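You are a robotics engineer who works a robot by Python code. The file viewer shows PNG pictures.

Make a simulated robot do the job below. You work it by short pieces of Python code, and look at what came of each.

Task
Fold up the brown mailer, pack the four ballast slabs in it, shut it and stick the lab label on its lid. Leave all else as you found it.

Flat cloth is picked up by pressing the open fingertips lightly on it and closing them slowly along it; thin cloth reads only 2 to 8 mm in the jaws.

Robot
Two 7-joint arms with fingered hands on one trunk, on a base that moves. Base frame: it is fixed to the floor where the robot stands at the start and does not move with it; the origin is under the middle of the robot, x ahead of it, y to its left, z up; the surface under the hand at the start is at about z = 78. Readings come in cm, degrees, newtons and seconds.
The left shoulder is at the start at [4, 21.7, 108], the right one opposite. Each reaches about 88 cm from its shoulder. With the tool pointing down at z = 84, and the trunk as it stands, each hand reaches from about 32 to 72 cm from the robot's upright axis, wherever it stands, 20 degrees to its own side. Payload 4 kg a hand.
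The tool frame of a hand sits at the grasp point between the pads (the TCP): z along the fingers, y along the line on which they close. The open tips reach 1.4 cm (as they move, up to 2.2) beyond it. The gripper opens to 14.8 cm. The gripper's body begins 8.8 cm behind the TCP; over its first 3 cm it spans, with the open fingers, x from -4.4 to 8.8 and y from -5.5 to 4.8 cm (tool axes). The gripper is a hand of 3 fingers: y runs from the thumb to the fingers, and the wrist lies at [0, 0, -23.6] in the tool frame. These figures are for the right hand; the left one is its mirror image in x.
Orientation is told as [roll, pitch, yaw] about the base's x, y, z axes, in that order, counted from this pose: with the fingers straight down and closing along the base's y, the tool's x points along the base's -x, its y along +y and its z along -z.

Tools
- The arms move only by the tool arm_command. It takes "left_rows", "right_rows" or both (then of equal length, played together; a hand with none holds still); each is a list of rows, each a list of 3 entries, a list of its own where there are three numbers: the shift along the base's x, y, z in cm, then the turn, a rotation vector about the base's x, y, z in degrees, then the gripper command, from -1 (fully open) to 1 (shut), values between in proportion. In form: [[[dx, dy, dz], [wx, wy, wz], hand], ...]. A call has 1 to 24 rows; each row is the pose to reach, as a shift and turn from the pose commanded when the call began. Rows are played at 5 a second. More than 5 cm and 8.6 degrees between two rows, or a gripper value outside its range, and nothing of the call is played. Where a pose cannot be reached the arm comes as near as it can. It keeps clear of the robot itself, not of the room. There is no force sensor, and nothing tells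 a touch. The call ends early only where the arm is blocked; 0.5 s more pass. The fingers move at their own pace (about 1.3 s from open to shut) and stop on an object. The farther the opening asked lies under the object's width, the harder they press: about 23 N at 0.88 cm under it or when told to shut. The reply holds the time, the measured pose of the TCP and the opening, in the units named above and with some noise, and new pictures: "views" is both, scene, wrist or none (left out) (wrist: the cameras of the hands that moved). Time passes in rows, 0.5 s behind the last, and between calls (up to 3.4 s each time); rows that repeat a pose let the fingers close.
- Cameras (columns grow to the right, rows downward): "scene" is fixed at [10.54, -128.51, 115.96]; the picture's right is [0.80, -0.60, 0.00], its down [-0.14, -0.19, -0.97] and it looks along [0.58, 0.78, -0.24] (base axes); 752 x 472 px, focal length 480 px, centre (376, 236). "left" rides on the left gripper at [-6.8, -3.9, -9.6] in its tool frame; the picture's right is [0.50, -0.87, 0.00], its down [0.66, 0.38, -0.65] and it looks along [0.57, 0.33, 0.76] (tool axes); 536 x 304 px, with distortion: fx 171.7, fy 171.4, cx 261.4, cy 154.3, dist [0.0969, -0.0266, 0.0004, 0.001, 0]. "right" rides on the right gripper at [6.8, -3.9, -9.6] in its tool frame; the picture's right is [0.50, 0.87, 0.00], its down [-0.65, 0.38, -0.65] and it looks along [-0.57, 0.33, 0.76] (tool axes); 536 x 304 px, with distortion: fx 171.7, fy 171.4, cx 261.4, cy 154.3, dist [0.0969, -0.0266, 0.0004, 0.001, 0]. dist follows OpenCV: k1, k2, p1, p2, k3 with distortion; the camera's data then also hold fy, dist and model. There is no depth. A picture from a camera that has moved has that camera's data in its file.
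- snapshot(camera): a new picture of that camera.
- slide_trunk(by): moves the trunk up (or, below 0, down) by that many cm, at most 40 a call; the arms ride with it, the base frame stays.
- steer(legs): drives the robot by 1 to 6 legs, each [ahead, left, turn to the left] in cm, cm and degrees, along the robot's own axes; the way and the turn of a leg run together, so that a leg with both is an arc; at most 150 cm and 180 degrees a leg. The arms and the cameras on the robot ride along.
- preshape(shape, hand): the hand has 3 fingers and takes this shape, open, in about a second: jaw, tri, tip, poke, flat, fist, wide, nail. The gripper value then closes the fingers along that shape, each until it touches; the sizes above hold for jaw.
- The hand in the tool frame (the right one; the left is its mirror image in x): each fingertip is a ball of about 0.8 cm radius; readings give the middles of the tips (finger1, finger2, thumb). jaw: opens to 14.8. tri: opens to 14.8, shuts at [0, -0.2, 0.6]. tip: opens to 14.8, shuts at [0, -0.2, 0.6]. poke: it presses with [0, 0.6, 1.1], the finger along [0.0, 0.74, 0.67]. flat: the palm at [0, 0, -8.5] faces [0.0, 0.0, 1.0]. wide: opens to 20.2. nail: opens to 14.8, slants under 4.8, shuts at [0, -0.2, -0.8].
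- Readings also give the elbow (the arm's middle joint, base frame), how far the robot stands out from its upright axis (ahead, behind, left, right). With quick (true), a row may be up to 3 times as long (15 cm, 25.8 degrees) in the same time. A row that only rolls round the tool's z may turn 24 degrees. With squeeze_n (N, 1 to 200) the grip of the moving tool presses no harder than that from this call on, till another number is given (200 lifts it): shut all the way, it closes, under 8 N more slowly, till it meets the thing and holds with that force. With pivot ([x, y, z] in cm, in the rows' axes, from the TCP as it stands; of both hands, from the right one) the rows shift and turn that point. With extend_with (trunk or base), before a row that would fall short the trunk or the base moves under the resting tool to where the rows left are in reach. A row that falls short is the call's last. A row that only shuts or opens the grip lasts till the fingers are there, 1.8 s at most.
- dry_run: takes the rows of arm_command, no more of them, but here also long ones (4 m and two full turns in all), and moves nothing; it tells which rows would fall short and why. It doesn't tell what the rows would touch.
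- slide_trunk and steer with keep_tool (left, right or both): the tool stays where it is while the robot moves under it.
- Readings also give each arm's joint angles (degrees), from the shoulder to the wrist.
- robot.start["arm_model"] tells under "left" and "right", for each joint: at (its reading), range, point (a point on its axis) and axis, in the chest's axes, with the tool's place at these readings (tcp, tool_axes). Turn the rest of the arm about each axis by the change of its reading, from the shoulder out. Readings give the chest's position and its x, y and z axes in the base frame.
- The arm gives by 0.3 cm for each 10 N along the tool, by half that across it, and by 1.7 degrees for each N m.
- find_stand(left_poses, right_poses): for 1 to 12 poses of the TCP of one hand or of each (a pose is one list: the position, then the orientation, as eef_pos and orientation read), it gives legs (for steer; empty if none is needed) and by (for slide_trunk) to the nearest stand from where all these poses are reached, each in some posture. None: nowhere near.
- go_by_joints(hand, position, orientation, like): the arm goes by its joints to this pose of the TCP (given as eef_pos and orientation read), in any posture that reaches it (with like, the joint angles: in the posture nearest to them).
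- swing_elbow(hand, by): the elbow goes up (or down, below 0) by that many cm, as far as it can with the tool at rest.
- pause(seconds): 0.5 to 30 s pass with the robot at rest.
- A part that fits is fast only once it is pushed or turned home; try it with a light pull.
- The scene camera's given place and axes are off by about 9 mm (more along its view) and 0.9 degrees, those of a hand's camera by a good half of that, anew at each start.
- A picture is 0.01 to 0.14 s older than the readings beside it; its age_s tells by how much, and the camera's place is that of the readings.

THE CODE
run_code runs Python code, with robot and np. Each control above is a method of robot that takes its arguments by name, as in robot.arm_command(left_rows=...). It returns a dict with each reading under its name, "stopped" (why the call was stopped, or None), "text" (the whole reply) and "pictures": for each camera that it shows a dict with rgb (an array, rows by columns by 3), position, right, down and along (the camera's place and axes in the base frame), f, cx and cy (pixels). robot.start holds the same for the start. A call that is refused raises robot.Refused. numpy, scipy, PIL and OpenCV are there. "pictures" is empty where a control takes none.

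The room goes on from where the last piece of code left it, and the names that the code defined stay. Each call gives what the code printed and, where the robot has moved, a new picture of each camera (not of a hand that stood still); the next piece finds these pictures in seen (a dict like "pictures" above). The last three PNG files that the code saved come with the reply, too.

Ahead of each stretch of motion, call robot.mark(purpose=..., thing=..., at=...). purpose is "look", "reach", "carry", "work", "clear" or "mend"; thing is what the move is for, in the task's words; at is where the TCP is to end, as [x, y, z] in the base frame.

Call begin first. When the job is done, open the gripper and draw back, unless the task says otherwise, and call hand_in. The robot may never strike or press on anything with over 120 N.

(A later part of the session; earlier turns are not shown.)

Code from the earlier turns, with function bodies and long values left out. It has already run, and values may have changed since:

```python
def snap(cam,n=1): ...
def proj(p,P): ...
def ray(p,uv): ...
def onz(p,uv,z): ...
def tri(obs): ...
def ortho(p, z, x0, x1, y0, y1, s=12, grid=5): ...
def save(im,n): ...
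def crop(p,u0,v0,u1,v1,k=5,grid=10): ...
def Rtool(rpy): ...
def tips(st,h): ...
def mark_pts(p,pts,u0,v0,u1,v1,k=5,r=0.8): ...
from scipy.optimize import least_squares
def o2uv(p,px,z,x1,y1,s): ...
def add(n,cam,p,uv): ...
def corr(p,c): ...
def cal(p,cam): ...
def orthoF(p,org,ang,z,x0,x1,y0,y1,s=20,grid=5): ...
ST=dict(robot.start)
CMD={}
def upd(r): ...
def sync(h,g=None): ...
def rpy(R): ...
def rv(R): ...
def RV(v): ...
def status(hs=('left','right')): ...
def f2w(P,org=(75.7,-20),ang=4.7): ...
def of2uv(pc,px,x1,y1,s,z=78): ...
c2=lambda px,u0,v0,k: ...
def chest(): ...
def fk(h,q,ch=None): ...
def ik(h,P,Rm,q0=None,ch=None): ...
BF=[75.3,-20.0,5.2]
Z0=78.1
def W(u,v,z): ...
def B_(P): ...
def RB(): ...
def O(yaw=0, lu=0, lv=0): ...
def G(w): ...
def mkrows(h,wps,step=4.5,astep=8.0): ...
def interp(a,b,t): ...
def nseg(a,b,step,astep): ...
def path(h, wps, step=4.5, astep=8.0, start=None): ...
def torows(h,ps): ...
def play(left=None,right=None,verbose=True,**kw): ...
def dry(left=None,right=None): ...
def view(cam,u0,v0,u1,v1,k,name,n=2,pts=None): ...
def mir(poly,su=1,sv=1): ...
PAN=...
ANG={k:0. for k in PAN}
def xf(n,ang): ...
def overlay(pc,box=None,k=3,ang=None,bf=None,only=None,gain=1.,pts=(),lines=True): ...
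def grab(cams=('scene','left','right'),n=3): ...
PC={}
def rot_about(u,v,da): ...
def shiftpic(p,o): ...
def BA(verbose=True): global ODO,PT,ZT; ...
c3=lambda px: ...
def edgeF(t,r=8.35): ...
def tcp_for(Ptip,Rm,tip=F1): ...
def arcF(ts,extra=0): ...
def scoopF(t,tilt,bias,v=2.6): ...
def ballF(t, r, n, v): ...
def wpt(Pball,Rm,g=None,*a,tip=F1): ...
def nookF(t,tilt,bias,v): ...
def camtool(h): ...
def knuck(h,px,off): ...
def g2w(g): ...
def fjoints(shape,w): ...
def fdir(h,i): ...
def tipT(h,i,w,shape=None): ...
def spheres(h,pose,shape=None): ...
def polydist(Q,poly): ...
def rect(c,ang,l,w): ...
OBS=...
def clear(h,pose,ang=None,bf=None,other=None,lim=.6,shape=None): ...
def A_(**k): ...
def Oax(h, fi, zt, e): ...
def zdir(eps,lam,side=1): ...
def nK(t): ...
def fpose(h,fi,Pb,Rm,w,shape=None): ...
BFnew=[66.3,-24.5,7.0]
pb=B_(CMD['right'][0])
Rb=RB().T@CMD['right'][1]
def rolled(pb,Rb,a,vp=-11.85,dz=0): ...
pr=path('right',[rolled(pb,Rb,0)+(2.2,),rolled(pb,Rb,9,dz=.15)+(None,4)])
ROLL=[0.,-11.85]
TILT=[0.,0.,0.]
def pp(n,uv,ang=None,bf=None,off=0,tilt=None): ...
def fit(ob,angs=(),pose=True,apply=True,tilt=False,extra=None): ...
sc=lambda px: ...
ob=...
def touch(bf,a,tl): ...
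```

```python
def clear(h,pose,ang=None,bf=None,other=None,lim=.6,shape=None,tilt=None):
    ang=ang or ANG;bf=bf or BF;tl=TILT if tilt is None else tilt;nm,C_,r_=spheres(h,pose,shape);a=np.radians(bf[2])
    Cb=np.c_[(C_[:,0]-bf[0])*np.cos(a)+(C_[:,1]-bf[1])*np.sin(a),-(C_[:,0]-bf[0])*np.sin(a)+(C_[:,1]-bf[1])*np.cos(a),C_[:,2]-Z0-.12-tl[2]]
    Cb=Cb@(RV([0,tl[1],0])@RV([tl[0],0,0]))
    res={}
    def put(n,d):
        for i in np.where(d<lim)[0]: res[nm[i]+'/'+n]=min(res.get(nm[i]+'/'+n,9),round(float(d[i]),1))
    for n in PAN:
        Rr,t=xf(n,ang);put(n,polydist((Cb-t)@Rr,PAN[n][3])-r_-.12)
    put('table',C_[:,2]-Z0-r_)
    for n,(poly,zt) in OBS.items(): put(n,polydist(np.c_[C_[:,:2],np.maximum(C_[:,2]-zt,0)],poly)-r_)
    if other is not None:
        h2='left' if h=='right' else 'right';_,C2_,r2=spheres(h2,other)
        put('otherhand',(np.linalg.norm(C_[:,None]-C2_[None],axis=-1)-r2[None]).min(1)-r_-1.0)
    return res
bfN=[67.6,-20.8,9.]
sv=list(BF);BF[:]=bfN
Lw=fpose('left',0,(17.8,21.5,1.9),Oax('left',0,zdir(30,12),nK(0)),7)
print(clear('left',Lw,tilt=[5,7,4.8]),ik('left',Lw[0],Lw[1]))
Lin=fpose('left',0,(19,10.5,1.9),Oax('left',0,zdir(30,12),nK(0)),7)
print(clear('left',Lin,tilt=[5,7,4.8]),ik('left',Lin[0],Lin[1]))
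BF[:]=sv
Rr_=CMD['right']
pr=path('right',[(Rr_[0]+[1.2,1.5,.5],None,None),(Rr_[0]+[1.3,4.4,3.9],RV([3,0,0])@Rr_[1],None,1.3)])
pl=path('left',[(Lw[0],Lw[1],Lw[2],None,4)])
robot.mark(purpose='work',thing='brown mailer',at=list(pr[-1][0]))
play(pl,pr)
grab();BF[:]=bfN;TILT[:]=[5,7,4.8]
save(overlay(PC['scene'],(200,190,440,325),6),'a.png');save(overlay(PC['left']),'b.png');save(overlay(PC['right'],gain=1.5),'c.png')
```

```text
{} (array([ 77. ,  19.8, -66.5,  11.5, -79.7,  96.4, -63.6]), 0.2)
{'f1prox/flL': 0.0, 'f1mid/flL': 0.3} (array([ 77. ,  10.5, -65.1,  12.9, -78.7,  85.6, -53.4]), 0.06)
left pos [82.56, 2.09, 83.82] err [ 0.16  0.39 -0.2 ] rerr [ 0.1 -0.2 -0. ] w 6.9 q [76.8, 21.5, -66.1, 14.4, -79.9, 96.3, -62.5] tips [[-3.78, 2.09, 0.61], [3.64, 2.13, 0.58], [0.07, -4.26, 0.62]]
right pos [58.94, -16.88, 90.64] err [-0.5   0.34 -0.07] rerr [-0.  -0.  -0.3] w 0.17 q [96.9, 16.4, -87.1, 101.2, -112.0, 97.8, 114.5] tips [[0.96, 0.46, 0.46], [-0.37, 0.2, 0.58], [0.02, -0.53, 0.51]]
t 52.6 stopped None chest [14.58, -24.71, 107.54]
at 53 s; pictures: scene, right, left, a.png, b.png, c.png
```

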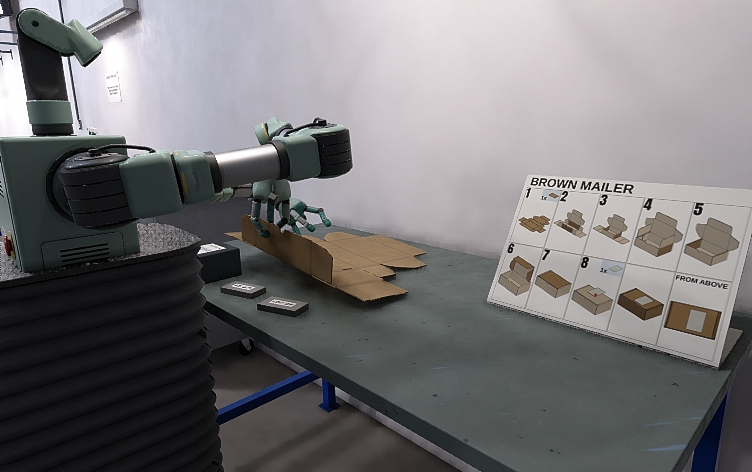

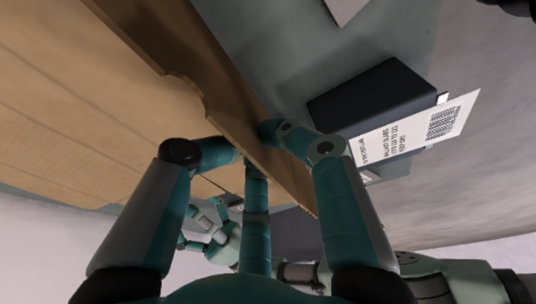

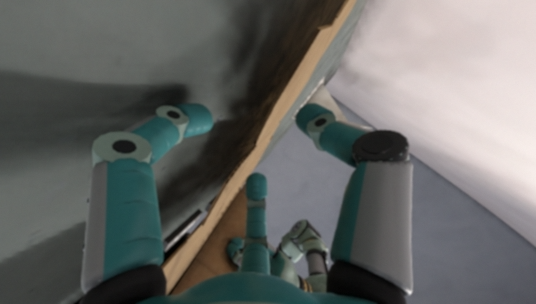

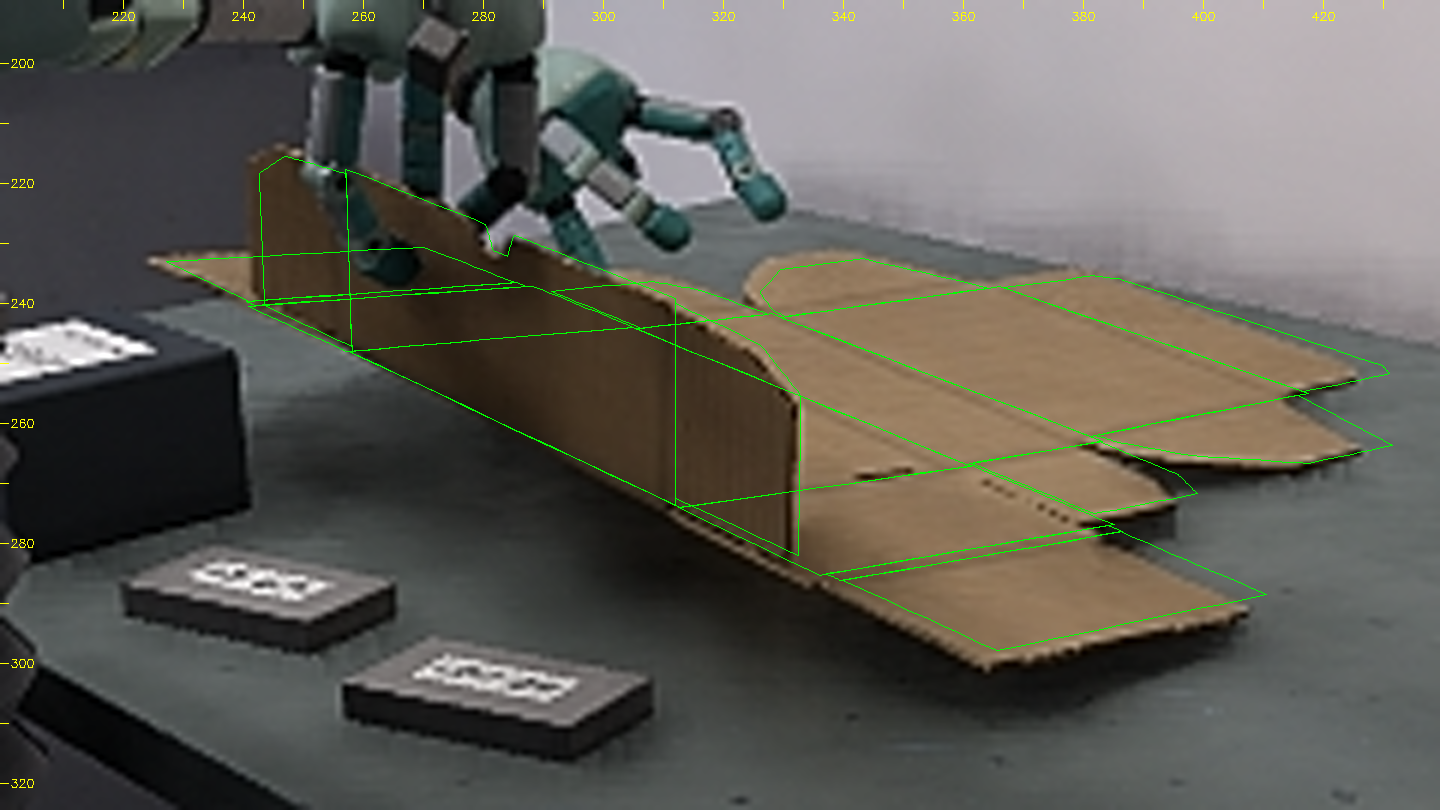

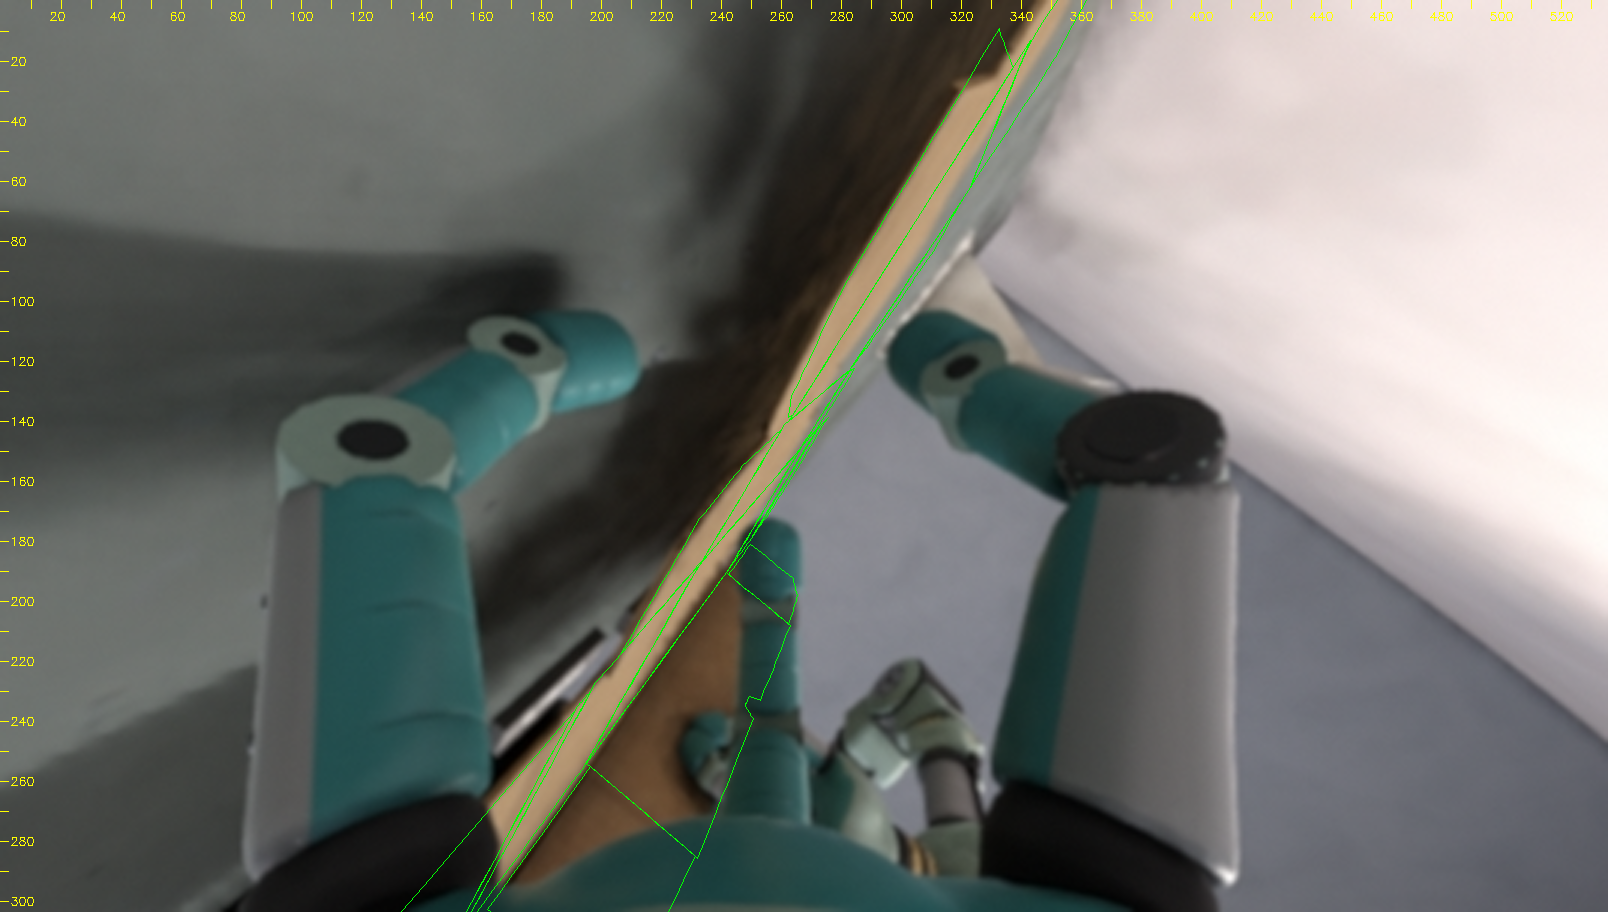

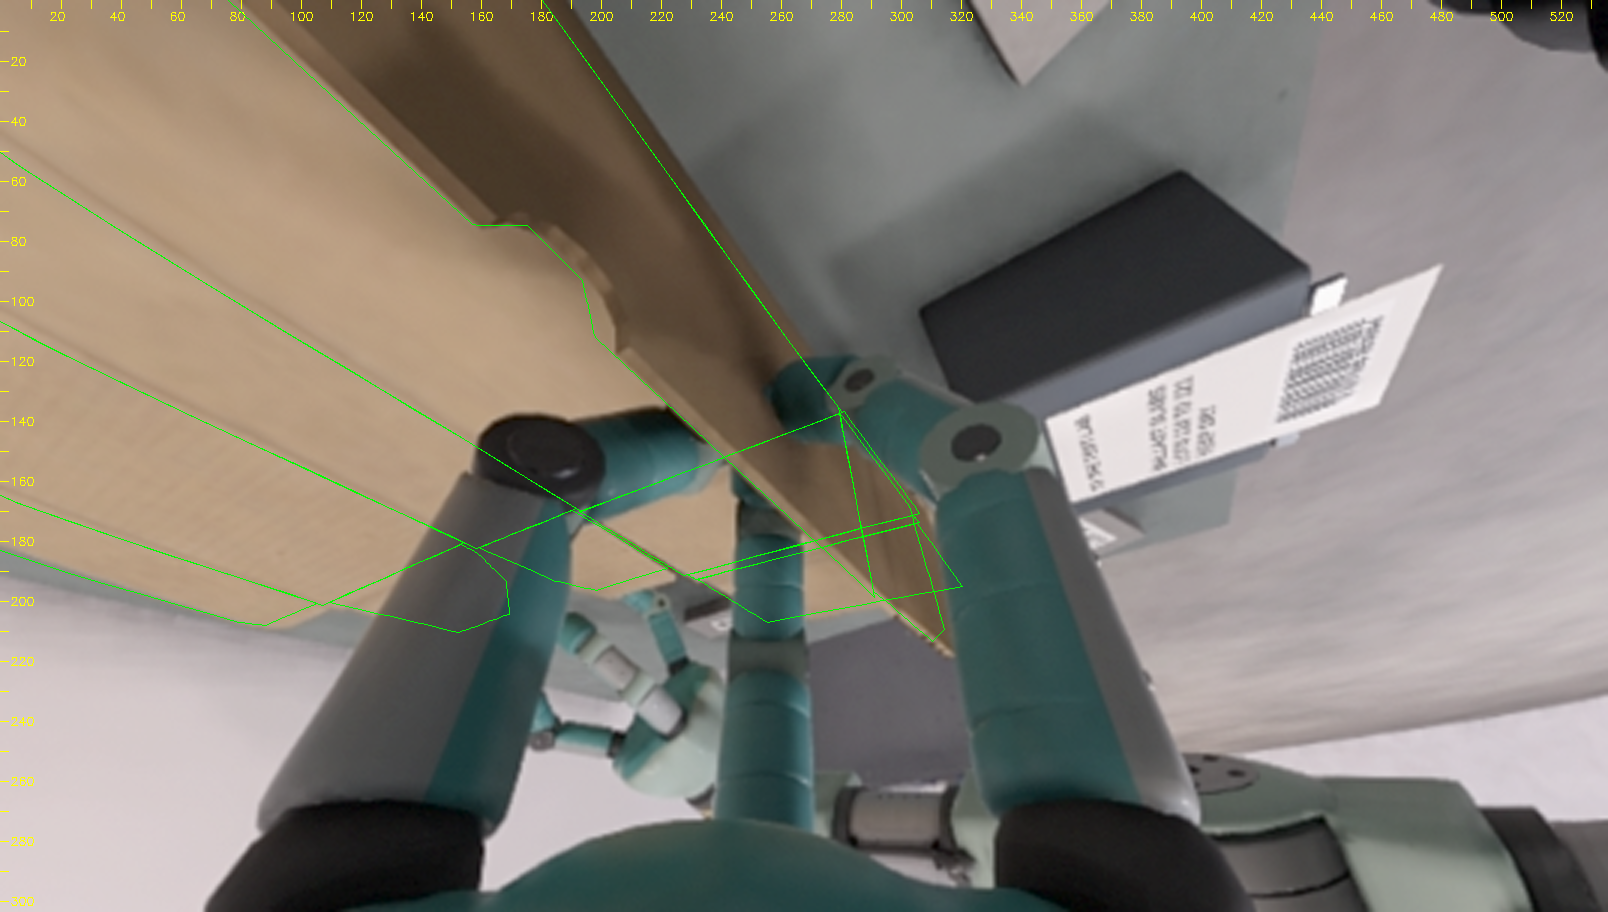

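```python
sc=lambda px:c2(px,200,190,6)
ob=[('iR',(-7.2,-28.95),'scene',sc((987,666))),('iR',(7.2,-28.95),'scene',sc((1250,611))),('eFR',(-14.3,-18.9),'scene',sc((797,398))),('eFL',(-14.3,18.9),'scene',sc((250,160))),('iL',(-7.2,28.95),'scene',sc((148,261))),
('eKR',(14.3,-18.9),'scene',sc((1178,497))),('flR',(28.2,-18.4),'scene',sc((1364,449))),('tuck',(38,-10.4),'scene',sc((1358,374))),('lid',(16.2,-11),'scene',sc((1085,437))),
('F',(-16.1,-1),'right',c3((474,221))),('F',(-16.1,1),'right',c3((622,352))),('flL',(28.2,18.4),'left',c3((957,84)))]
fit(ob,['F','K','lid','oR','oL'],tilt=True,extra=touch)
for n,uv in [('base',(-7.75,0)),('K',(7.75,11)),('lid',(16.1,11)),('lid',(19.3,11)),('flL',(19.3,16)),('flL',(22.3,18.3)),('iL',(7,29))]: print(n,uv,np.round(B_(pp(n,uv)[0]),2))
print(B_(tips(ST,'left')))
Lin=fpose('left',0,(18.7,10.7,1.9),Oax('left',0,zdir(30,16),nK(0)),7)
for p in path('left',[tuple(Lin)+(2,)]): print(clear('left',p),ik('left',p[0],p[1]))
```

```text
[ 66.7  -20.78  10.42] [5.74 8.69 5.49] {'F': 82.0, 'K': 0.9, 'lid': 2.2, 'oR': -3.4, 'oL': -3.5} [0.7 0.6 3.3 2.8 2.3 0.6 0.8 1.2 1.9 1.  2.9 0.4]
base (-7.75, 0) [-7.66  0.    6.78]
K (7.75, 11) [ 7.83 10.94  5.53]
lid (16.1, 11) [16.1  10.93  4.4 ]
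lid (19.3, 11) [19.29 10.91  4.09]
flL (19.3, 16) [19.36 15.89  4.58]
flL (22.3, 18.3) [22.38 18.16  4.52]
iL (7, 29) [ 7.2  28.93  6.39]
[[19.52397318 21.2478244   1.67731832]
 [16.40839961 17.42801033  7.2235893 ]
 [23.61881824 18.68486937  7.31723014]]
{} (array([ 74.5,  23.4, -64.4,  24.3, -79.2,  88.9, -53.4]), 0.0)
{} (array([ 72.8,  24.8, -63.1,  31.9, -79.3,  83.2, -46.2]), 0.0)
{} (array([ 71.6,  25.2, -62.3,  37.1, -79.9,  78.8, -40.4]), 0.0)
{} (array([ 70.7,  25.1, -61.7,  41.1, -80.7,  74.9, -35.4]), 0.0)
{} (array([ 69.9,  24.6, -61.3,  44.3, -81.8,  71.4, -30.7]), 0.0)
{'f1prox/eKL': 0.1} (array([ 69.3,  24. , -61. ,  47. , -83.2,  68.3, -26.2]), 0.0)
at 53 s; pictures: none, as the robot has not moved
```

```python
Lin=fpose('left',0,(19.7,11.0,2.1),Oax('left',0,zdir(30,16),nK(0)),7)
pl=path('left',[tuple(Lin)+(2.5,)])
robot.mark(purpose='reach',thing='brown mailer',at=list(Lin[0]))
play(pl,None)
Rr_=CMD['right']
tgt=(np.array([Rr_[0][0]+.6,Rr_[0][1]+2.6,Z0+6.05]),Rtool([0,0,38.5]),None,1.6)
robot.mark(purpose='carry',thing='brown mailer',at=list(tgt[0]))
play(None,path('right',[tgt]))
grab();BF[:]=[67.6,-19.9,8.5];TILT[:]=[0,-4,.6];ANG.update(K=4,lid=0,oR=0,oL=0,F=88)
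save(overlay(PC['scene'],(200,190,440,325),6),'a.png');save(overlay(PC['left']),'b.png');save(overlay(PC['right'],gain=1.5),'c.png')
```

```text
left pos [84.56, -7.79, 84.16] err [-0.25  0.07 -0.06] rerr [ 0.1 -0.  -0. ] w 6.91 q [70.7, 24.3, -62.9, 45.8, -80.8, 68.5, -27.5] tips [[-3.78, 2.09, 0.61], [3.64, 2.13, 0.58], [0.07, -4.26, 0.62]]
t 54.1 stopped None chest [14.58, -24.72, 107.54]
right pos [59.86, -14.55, 84.52] err [-0.18  0.07  0.37] rerr [ 0.2 -0.2 -0.2] w 0.17 q [95.9, 5.0, -96.7, 90.6, -115.7, 100.5, 111.6] tips [[0.96, 0.46, 0.46], [-0.37, 0.2, 0.58], [0.02, -0.53, 0.51]]
t 55.6 stopped None chest [14.58, -24.69, 107.54]
at 56 s; pictures: scene, right, left, a.png, b.png, c.png
```

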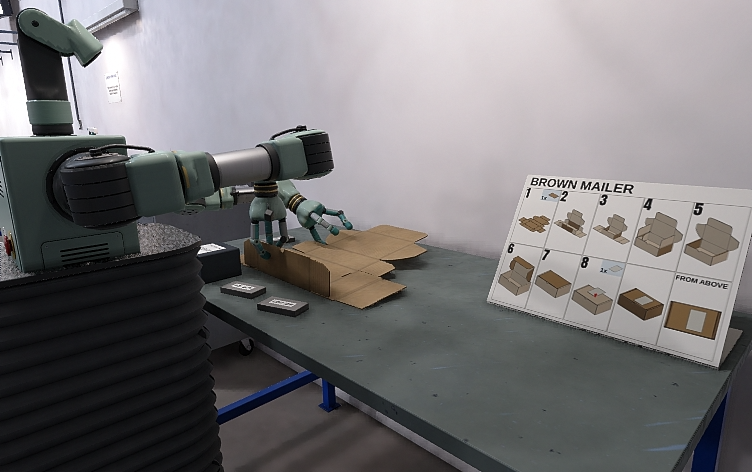

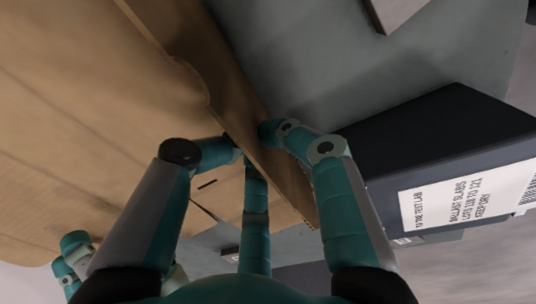

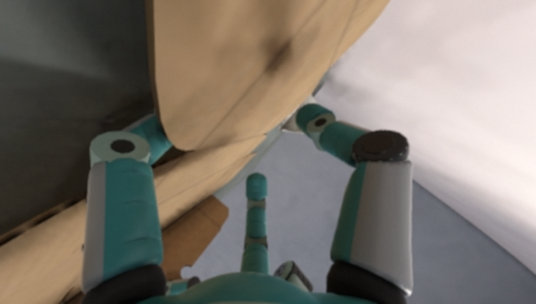

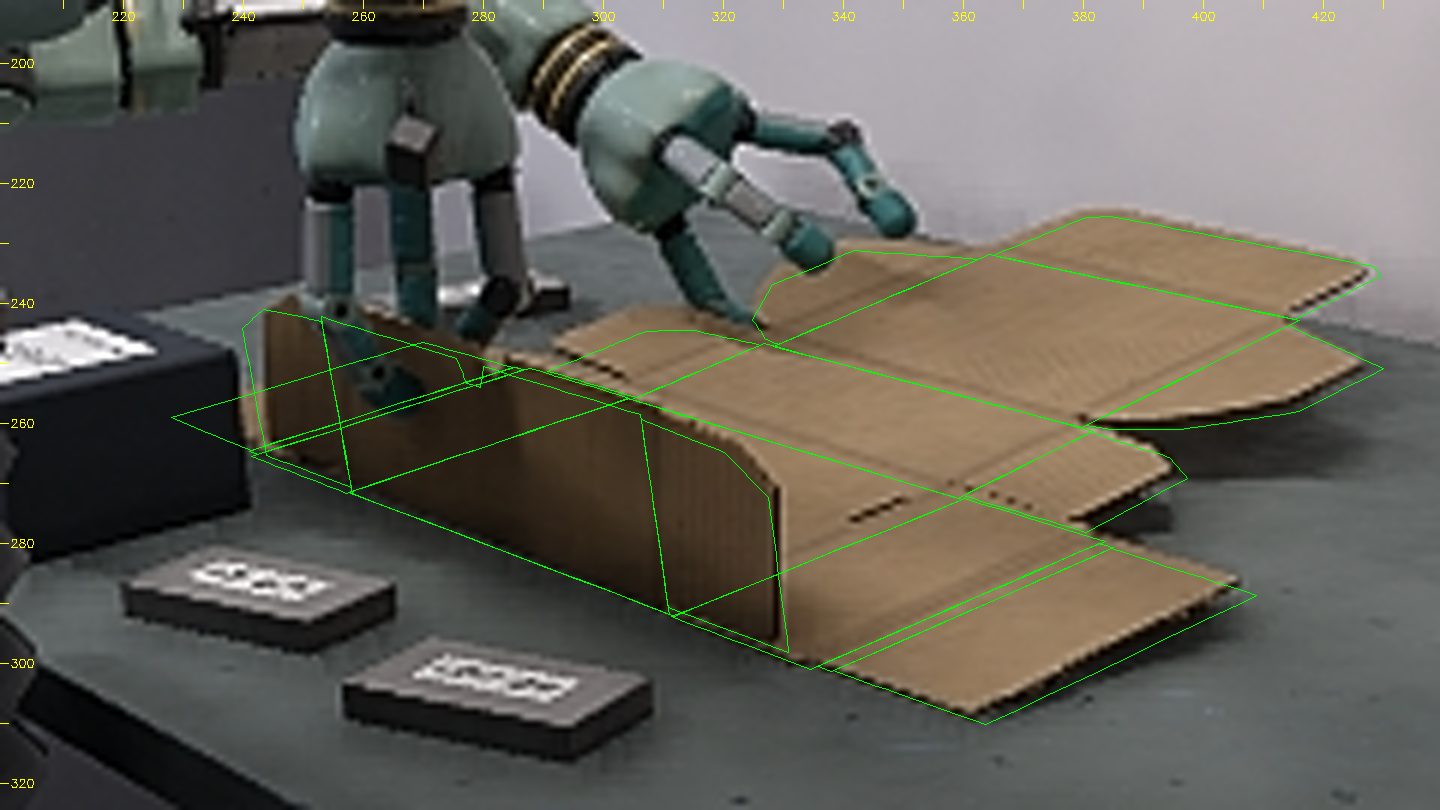

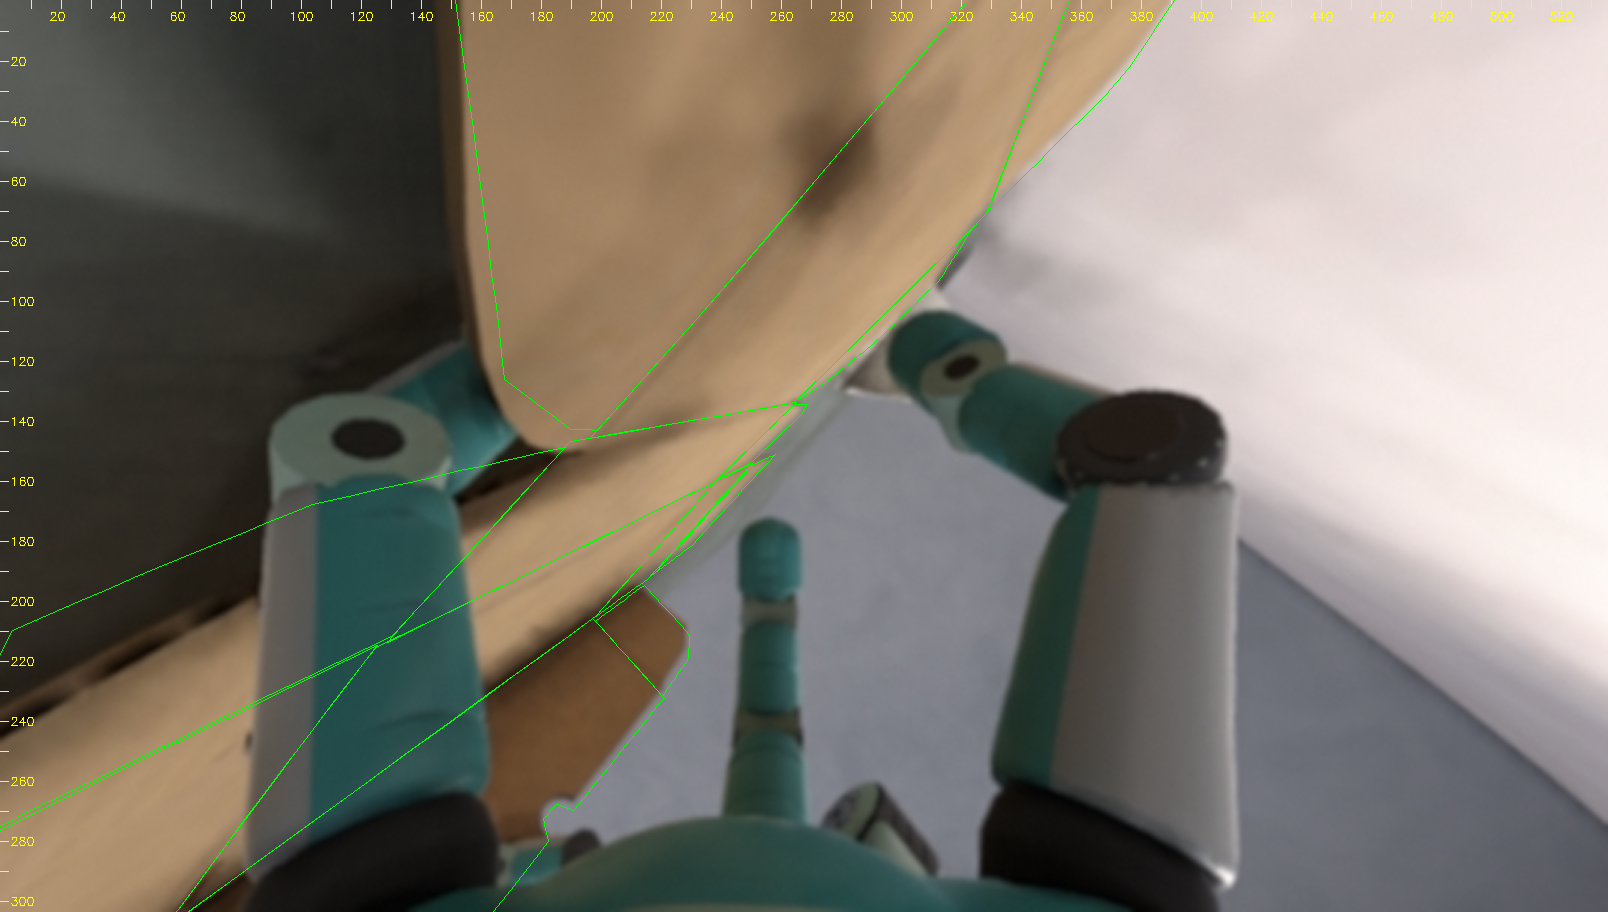

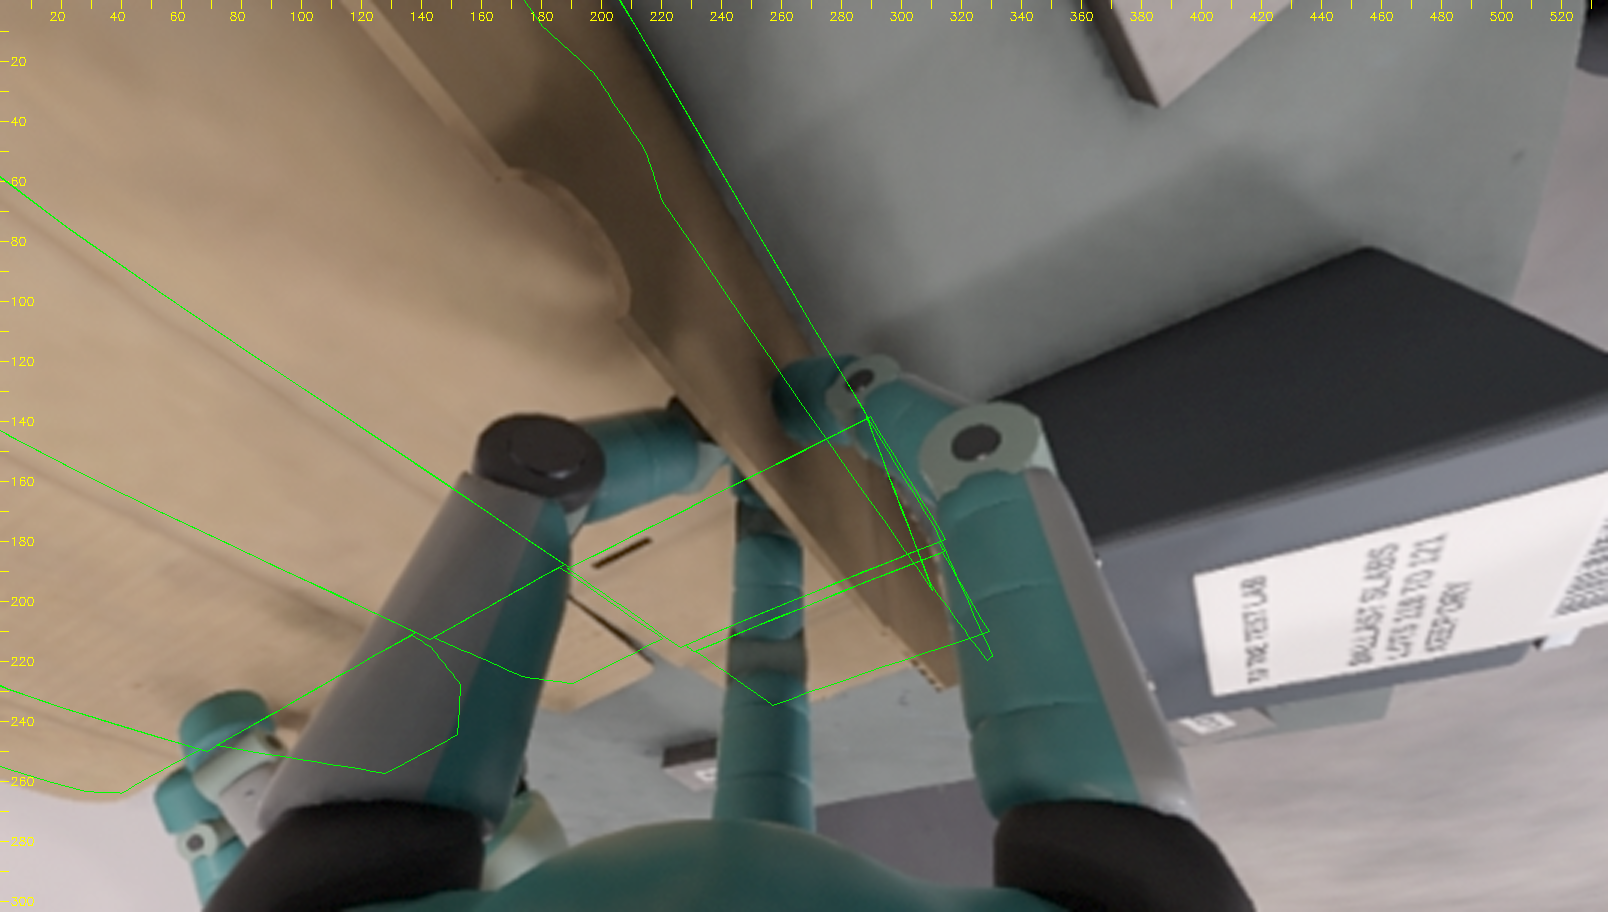

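```python
TILT[:]=[0,0,0];BF[:]=[67.5,-19.7,8.5]
def holder(h,u,v,eps,lam,top,roll=0,press=.45):
    side=1 if h=='left' else -1
    zt=zdir(eps,lam,side);Rm=Oax(h,top,zt,RV(zt*roll)@np.array([0,0,1.]))
    nm,C_,r_=spheres(h,[np.zeros(3),Rm,1],'jaw');i=[k for k,n in enumerate(nm) if n.endswith('tip')]
    low=(C_[i,2]-r_[i]).min();c=C_[i].mean(0);P=W(u,v,0)-c;P[2]=Z0+.24-low-press
    return [P,Rm,1]
aF=A_(K=137,lid=13)
def filt(c,skip=('base','table')): return {k:v for k,v in c.items() if k.split('/')[1] not in skip or not k.split('/')[0].endswith(('tip','dist'))}
for top in [0,1,2]:
  for u,v_,eps,lam in [(-3,-9.5,28,0),(-3,-9.5,33,-8),(-3.5,-10,30,-10)]:
    p=holder('right',u,v_,eps,lam,top);print(top,u,v_,eps,lam,ik('right',p[0],p[1]),filt(clear('right',p,aF,lim=.2)))
```

```text
0 -3 -9.5 28 0 (array([ 55.6,  44.5, -64.9,  84.5, -74.1,  70.6, 144.6]), 0.0) {'f2mid/base': -0.7, 'thmid/base': -0.7, 'thprox/eFR': 0.1, 'f1prox/flR': -1.2, 'palm/flR': -1.5, 'f2prox/oR': 0.1, 'f2mid/oR': -0.5, 'thprox/oR': 0.1, 'thmid/oR': -0.5, 'f2mid/table': -0.4, 'thmid/table': -0.4}
0 -3 -9.5 33 -8 (array([ 61.5,  41.1, -69. ,  79. , -78.6,  81.1, 138. ]), 0.0) {'f2mid/base': -0.5, 'thmid/base': -0.5, 'f1prox/lid': 0.2, 'f2prox/eKR': 0.1, 'palm/eKR': 0.0, 'f1prox/flR': -1.1, 'palm/flR': -0.7, 'cam/flR': -0.4, 'f2mid/oR': -0.2, 'thmid/oR': -0.5, 'thdist/oR': 0.2, 'f2mid/table': -0.3, 'thmid/table': -0.3}
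0 -3.5 -10 30 -10 (array([ 60.7,  40.9, -68.7,  76.2, -76. ,  84.3, 131.9]), 0.0) {'f2mid/base': -0.6, 'thmid/base': -0.4, 'f1prox/flR': -1.2, 'palm/flR': -0.8, 'cam/flR': 0.0, 'f2mid/oR': -0.5, 'f2dist/oR': 0.1, 'thmid/oR': -0.6, 'thdist/oR': -0.3, 'f2mid/table': -0.4, 'thmid/table': -0.4}
1 -3 -9.5 28 0 (array([ 50.8,  42.5, -55.9,  84.5, -81.9,  76. ,  25.9]), 0.0) {'f1mid/base': -0.7, 'thmid/base': -0.7, 'f1prox/eFR': 0.1, 'f2prox/flR': -1.2, 'palm/flR': -1.5, 'f1prox/oR': 0.1, 'f1mid/oR': -0.5, 'thprox/oR': 0.1, 'thmid/oR': -0.5, 'cam/iR': -0.4, 'f1mid/table': -0.4, 'thmid/table': -0.4, 'cam/table': -3.0}
1 -3 -9.5 33 -8 (array([ 58.6,  40.1, -63.4,  79. , -83.6,  84.4,  18.6]), 0.0) {'f1mid/base': -0.5, 'thmid/base': -0.5, 'f2prox/lid': 0.2, 'thprox/eKR': 0.1, 'palm/eKR': 0.0, 'palm/flR': -0.7, 'f2prox/flR': -1.1, 'f1mid/oR': -0.5, 'f1dist/oR': 0.2, 'thmid/oR': -0.2, 'cam/iR': -1.6, 'f1mid/table': -0.3, 'thmid/table': -0.3, 'cam/table': -1.8}
1 -3.5 -10 30 -10 (array([ 57.3,  39.7, -62. ,  76.3, -82. ,  88.1,  12.7]), 0.0) {'f1mid/base': -0.4, 'thmid/base': -0.6, 'f2prox/flR': -1.2, 'palm/flR': -0.8, 'f1mid/oR': -0.6, 'f1dist/oR': -0.3, 'thmid/oR': -0.5, 'thdist/oR': 0.1, 'cam/iR': -0.9, 'f1mid/table': -0.4, 'thmid/table': -0.4, 'cam/table': -2.5}
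2 -3 -9.5 28 0 (array([  93. ,   40.6, -130.4,   84.6, -162. ,  -51.3,   76.4]), 0.0) {'f1mid/base': -0.7, 'f2mid/base': -0.7, 'f2prox/eFR': 0.1, 'thprox/flR': -1.2, 'palm/flR': -1.5, 'f1prox/oR': 0.1, 'f1mid/oR': -0.5, 'f2prox/oR': 0.1, 'f2mid/oR': -0.5, 'f1mid/table': -0.4, 'f2mid/table': -0.4}
2 -3 -9.5 33 -8 (array([  96.5,   35. , -135.2,   79. , -162. ,  -60.1,   79.7]), 0.0) {'f1mid/base': -0.5, 'f2mid/base': -0.5, 'thprox/lid': 0.2, 'f1prox/eKR': 0.1, 'palm/eKR': 0.0, 'palm/flR': -0.7, 'thprox/flR': -1.1, 'f1mid/oR': -0.2, 'f2mid/oR': -0.5, 'f2dist/oR': 0.2, 'f1mid/table': -0.3, 'f2mid/table': -0.3}
2 -3.5 -10 30 -10 (array([  93.4,   36.2, -131.8,   76.3, -161.6,  -65.8,   80.4]), 0.0) {'f1mid/base': -0.6, 'f2mid/base': -0.4, 'palm/flR': -0.8, 'thprox/flR': -1.2, 'f1mid/oR': -0.5, 'f1dist/oR': 0.1, 'f2mid/oR': -0.6, 'f2dist/oR': -0.3, 'f1mid/table': -0.4, 'f2mid/table': -0.4}
at 56 s; pictures: none, as the robot has not moved
```

```python
def chk(h,ps,ang=None,lim=.3,other=None,skip=(),ikk=True,tilt=None):
    q=None
    for i,p in enumerate(ps):
        a=ang[i] if isinstance(ang,list) else ang
        o=other[min(i,len(other)-1)] if other is not None else None
        c={k:v for k,v in clear(h,p,a,lim=lim,other=o,tilt=tilt).items() if not any(s in k for s in skip)};e=0
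        if ikk: q,e=ik(h,p[0],p[1],q)
        if c or e>.3: print(i,c,('IK',q,e) if e>.3 else '')
    if ikk: print('last q',q)
Hp=holder('right',-3.0,-9.5,35,-5,0,press=.35)
up=[Hp[0]+RB()@np.array([2.0,-1,5.]),Hp[1],.95]
c=CMD['right']
pr=path('right',[(None,None,G(3.5)),(c[0]+[0,0,4.6],None,G(3.5)),(W(-3,-3,12),interp(c,up,.5)[1],.95),tuple(up),(Hp[0]+[0,0,1.8],None,1),(Hp[0],None,1,.6)])
print(len(pr));chk('right',pr,A_(K=12),other=[CMD['left']])
dry(None,pr)
```

```text
21
1 {'f1tip/F': 0.2} 
19 {'f2mid/base': 0.3, 'f2dist/base': 0.3, 'f2tip/base': 0.3, 'thmid/base': 0.3, 'thdist/base': 0.3, 'thtip/base': 0.2, 'thmid/oR': 0.3} 
20 {'f2mid/base': -0.3, 'f2dist/base': -0.3, 'f2tip/base': -0.3, 'thmid/base': -0.3, 'thdist/base': -0.3, 'thtip/base': -0.4, 'f2mid/oR': -0.2, 'thmid/oR': -0.3, 'f2mid/table': -0.1, 'f2dist/table': -0.1, 'f2tip/table': -0.1, 'thmid/table': -0.1, 'thdist/table': -0.1, 'thtip/table': -0.1} 
last q [ 59.6  42.  -65.5  83.1 -83.3  79.  145.1]
every row is in reach
right fingertips at the last pose, as now bent (base frame): [[65.5, -29.0, 80.3], [66.2, -29.4, 79.1], [65.3, -29.7, 79.1]]
at 56 s; pictures: scene
```

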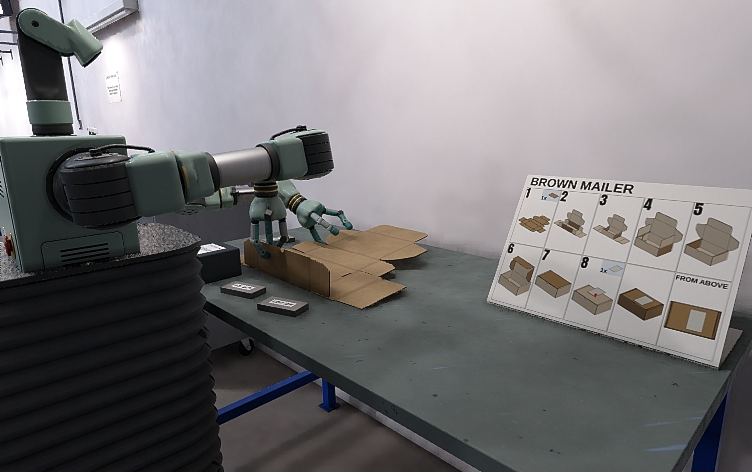

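```python
robot.mark(purpose='reach',thing='brown mailer',at=list(Hp[0]))
play(None,pr,squeeze_n=200)
grab();ANG.update(K=13,lid=0,eKL=10)
print(B_(tips(ST,'right')),B_(tips(ST,'left')))
save(overlay(PC['scene'],(200,190,440,325),6),'a.png');save(overlay(PC['left']),'b.png');save(overlay(PC['right'],gain=1.3),'c.png')
```

```text
right pos [65.78, -29.77, 81.0] err [-0.27  0.25  1.54] rerr [ 1.4  0.1 -0. ] w 2.07 q [60.0, 42.7, -64.4, 85.4, -82.5, 78.8, 147.0] tips [[1.6, 0.29, 0.26], [0.1, 0.39, -0.38], [-0.06, -0.57, 0.09]]
t 61.2 stopped None chest [14.28, -24.72, 107.45]
[[-3.832495   -8.69272741  4.02840792]
 [-2.89037499 -9.83997684  3.34589151]
 [-3.64064793 -9.85672423  2.56813188]] [[18.01590686 10.68573099  2.35139722]
 [15.42763873  6.56463309  7.84680623]
 [22.41543357  8.74265347  7.92130875]]
at 62 s; pictures: scene, right, a.png, b.png, c.png
```

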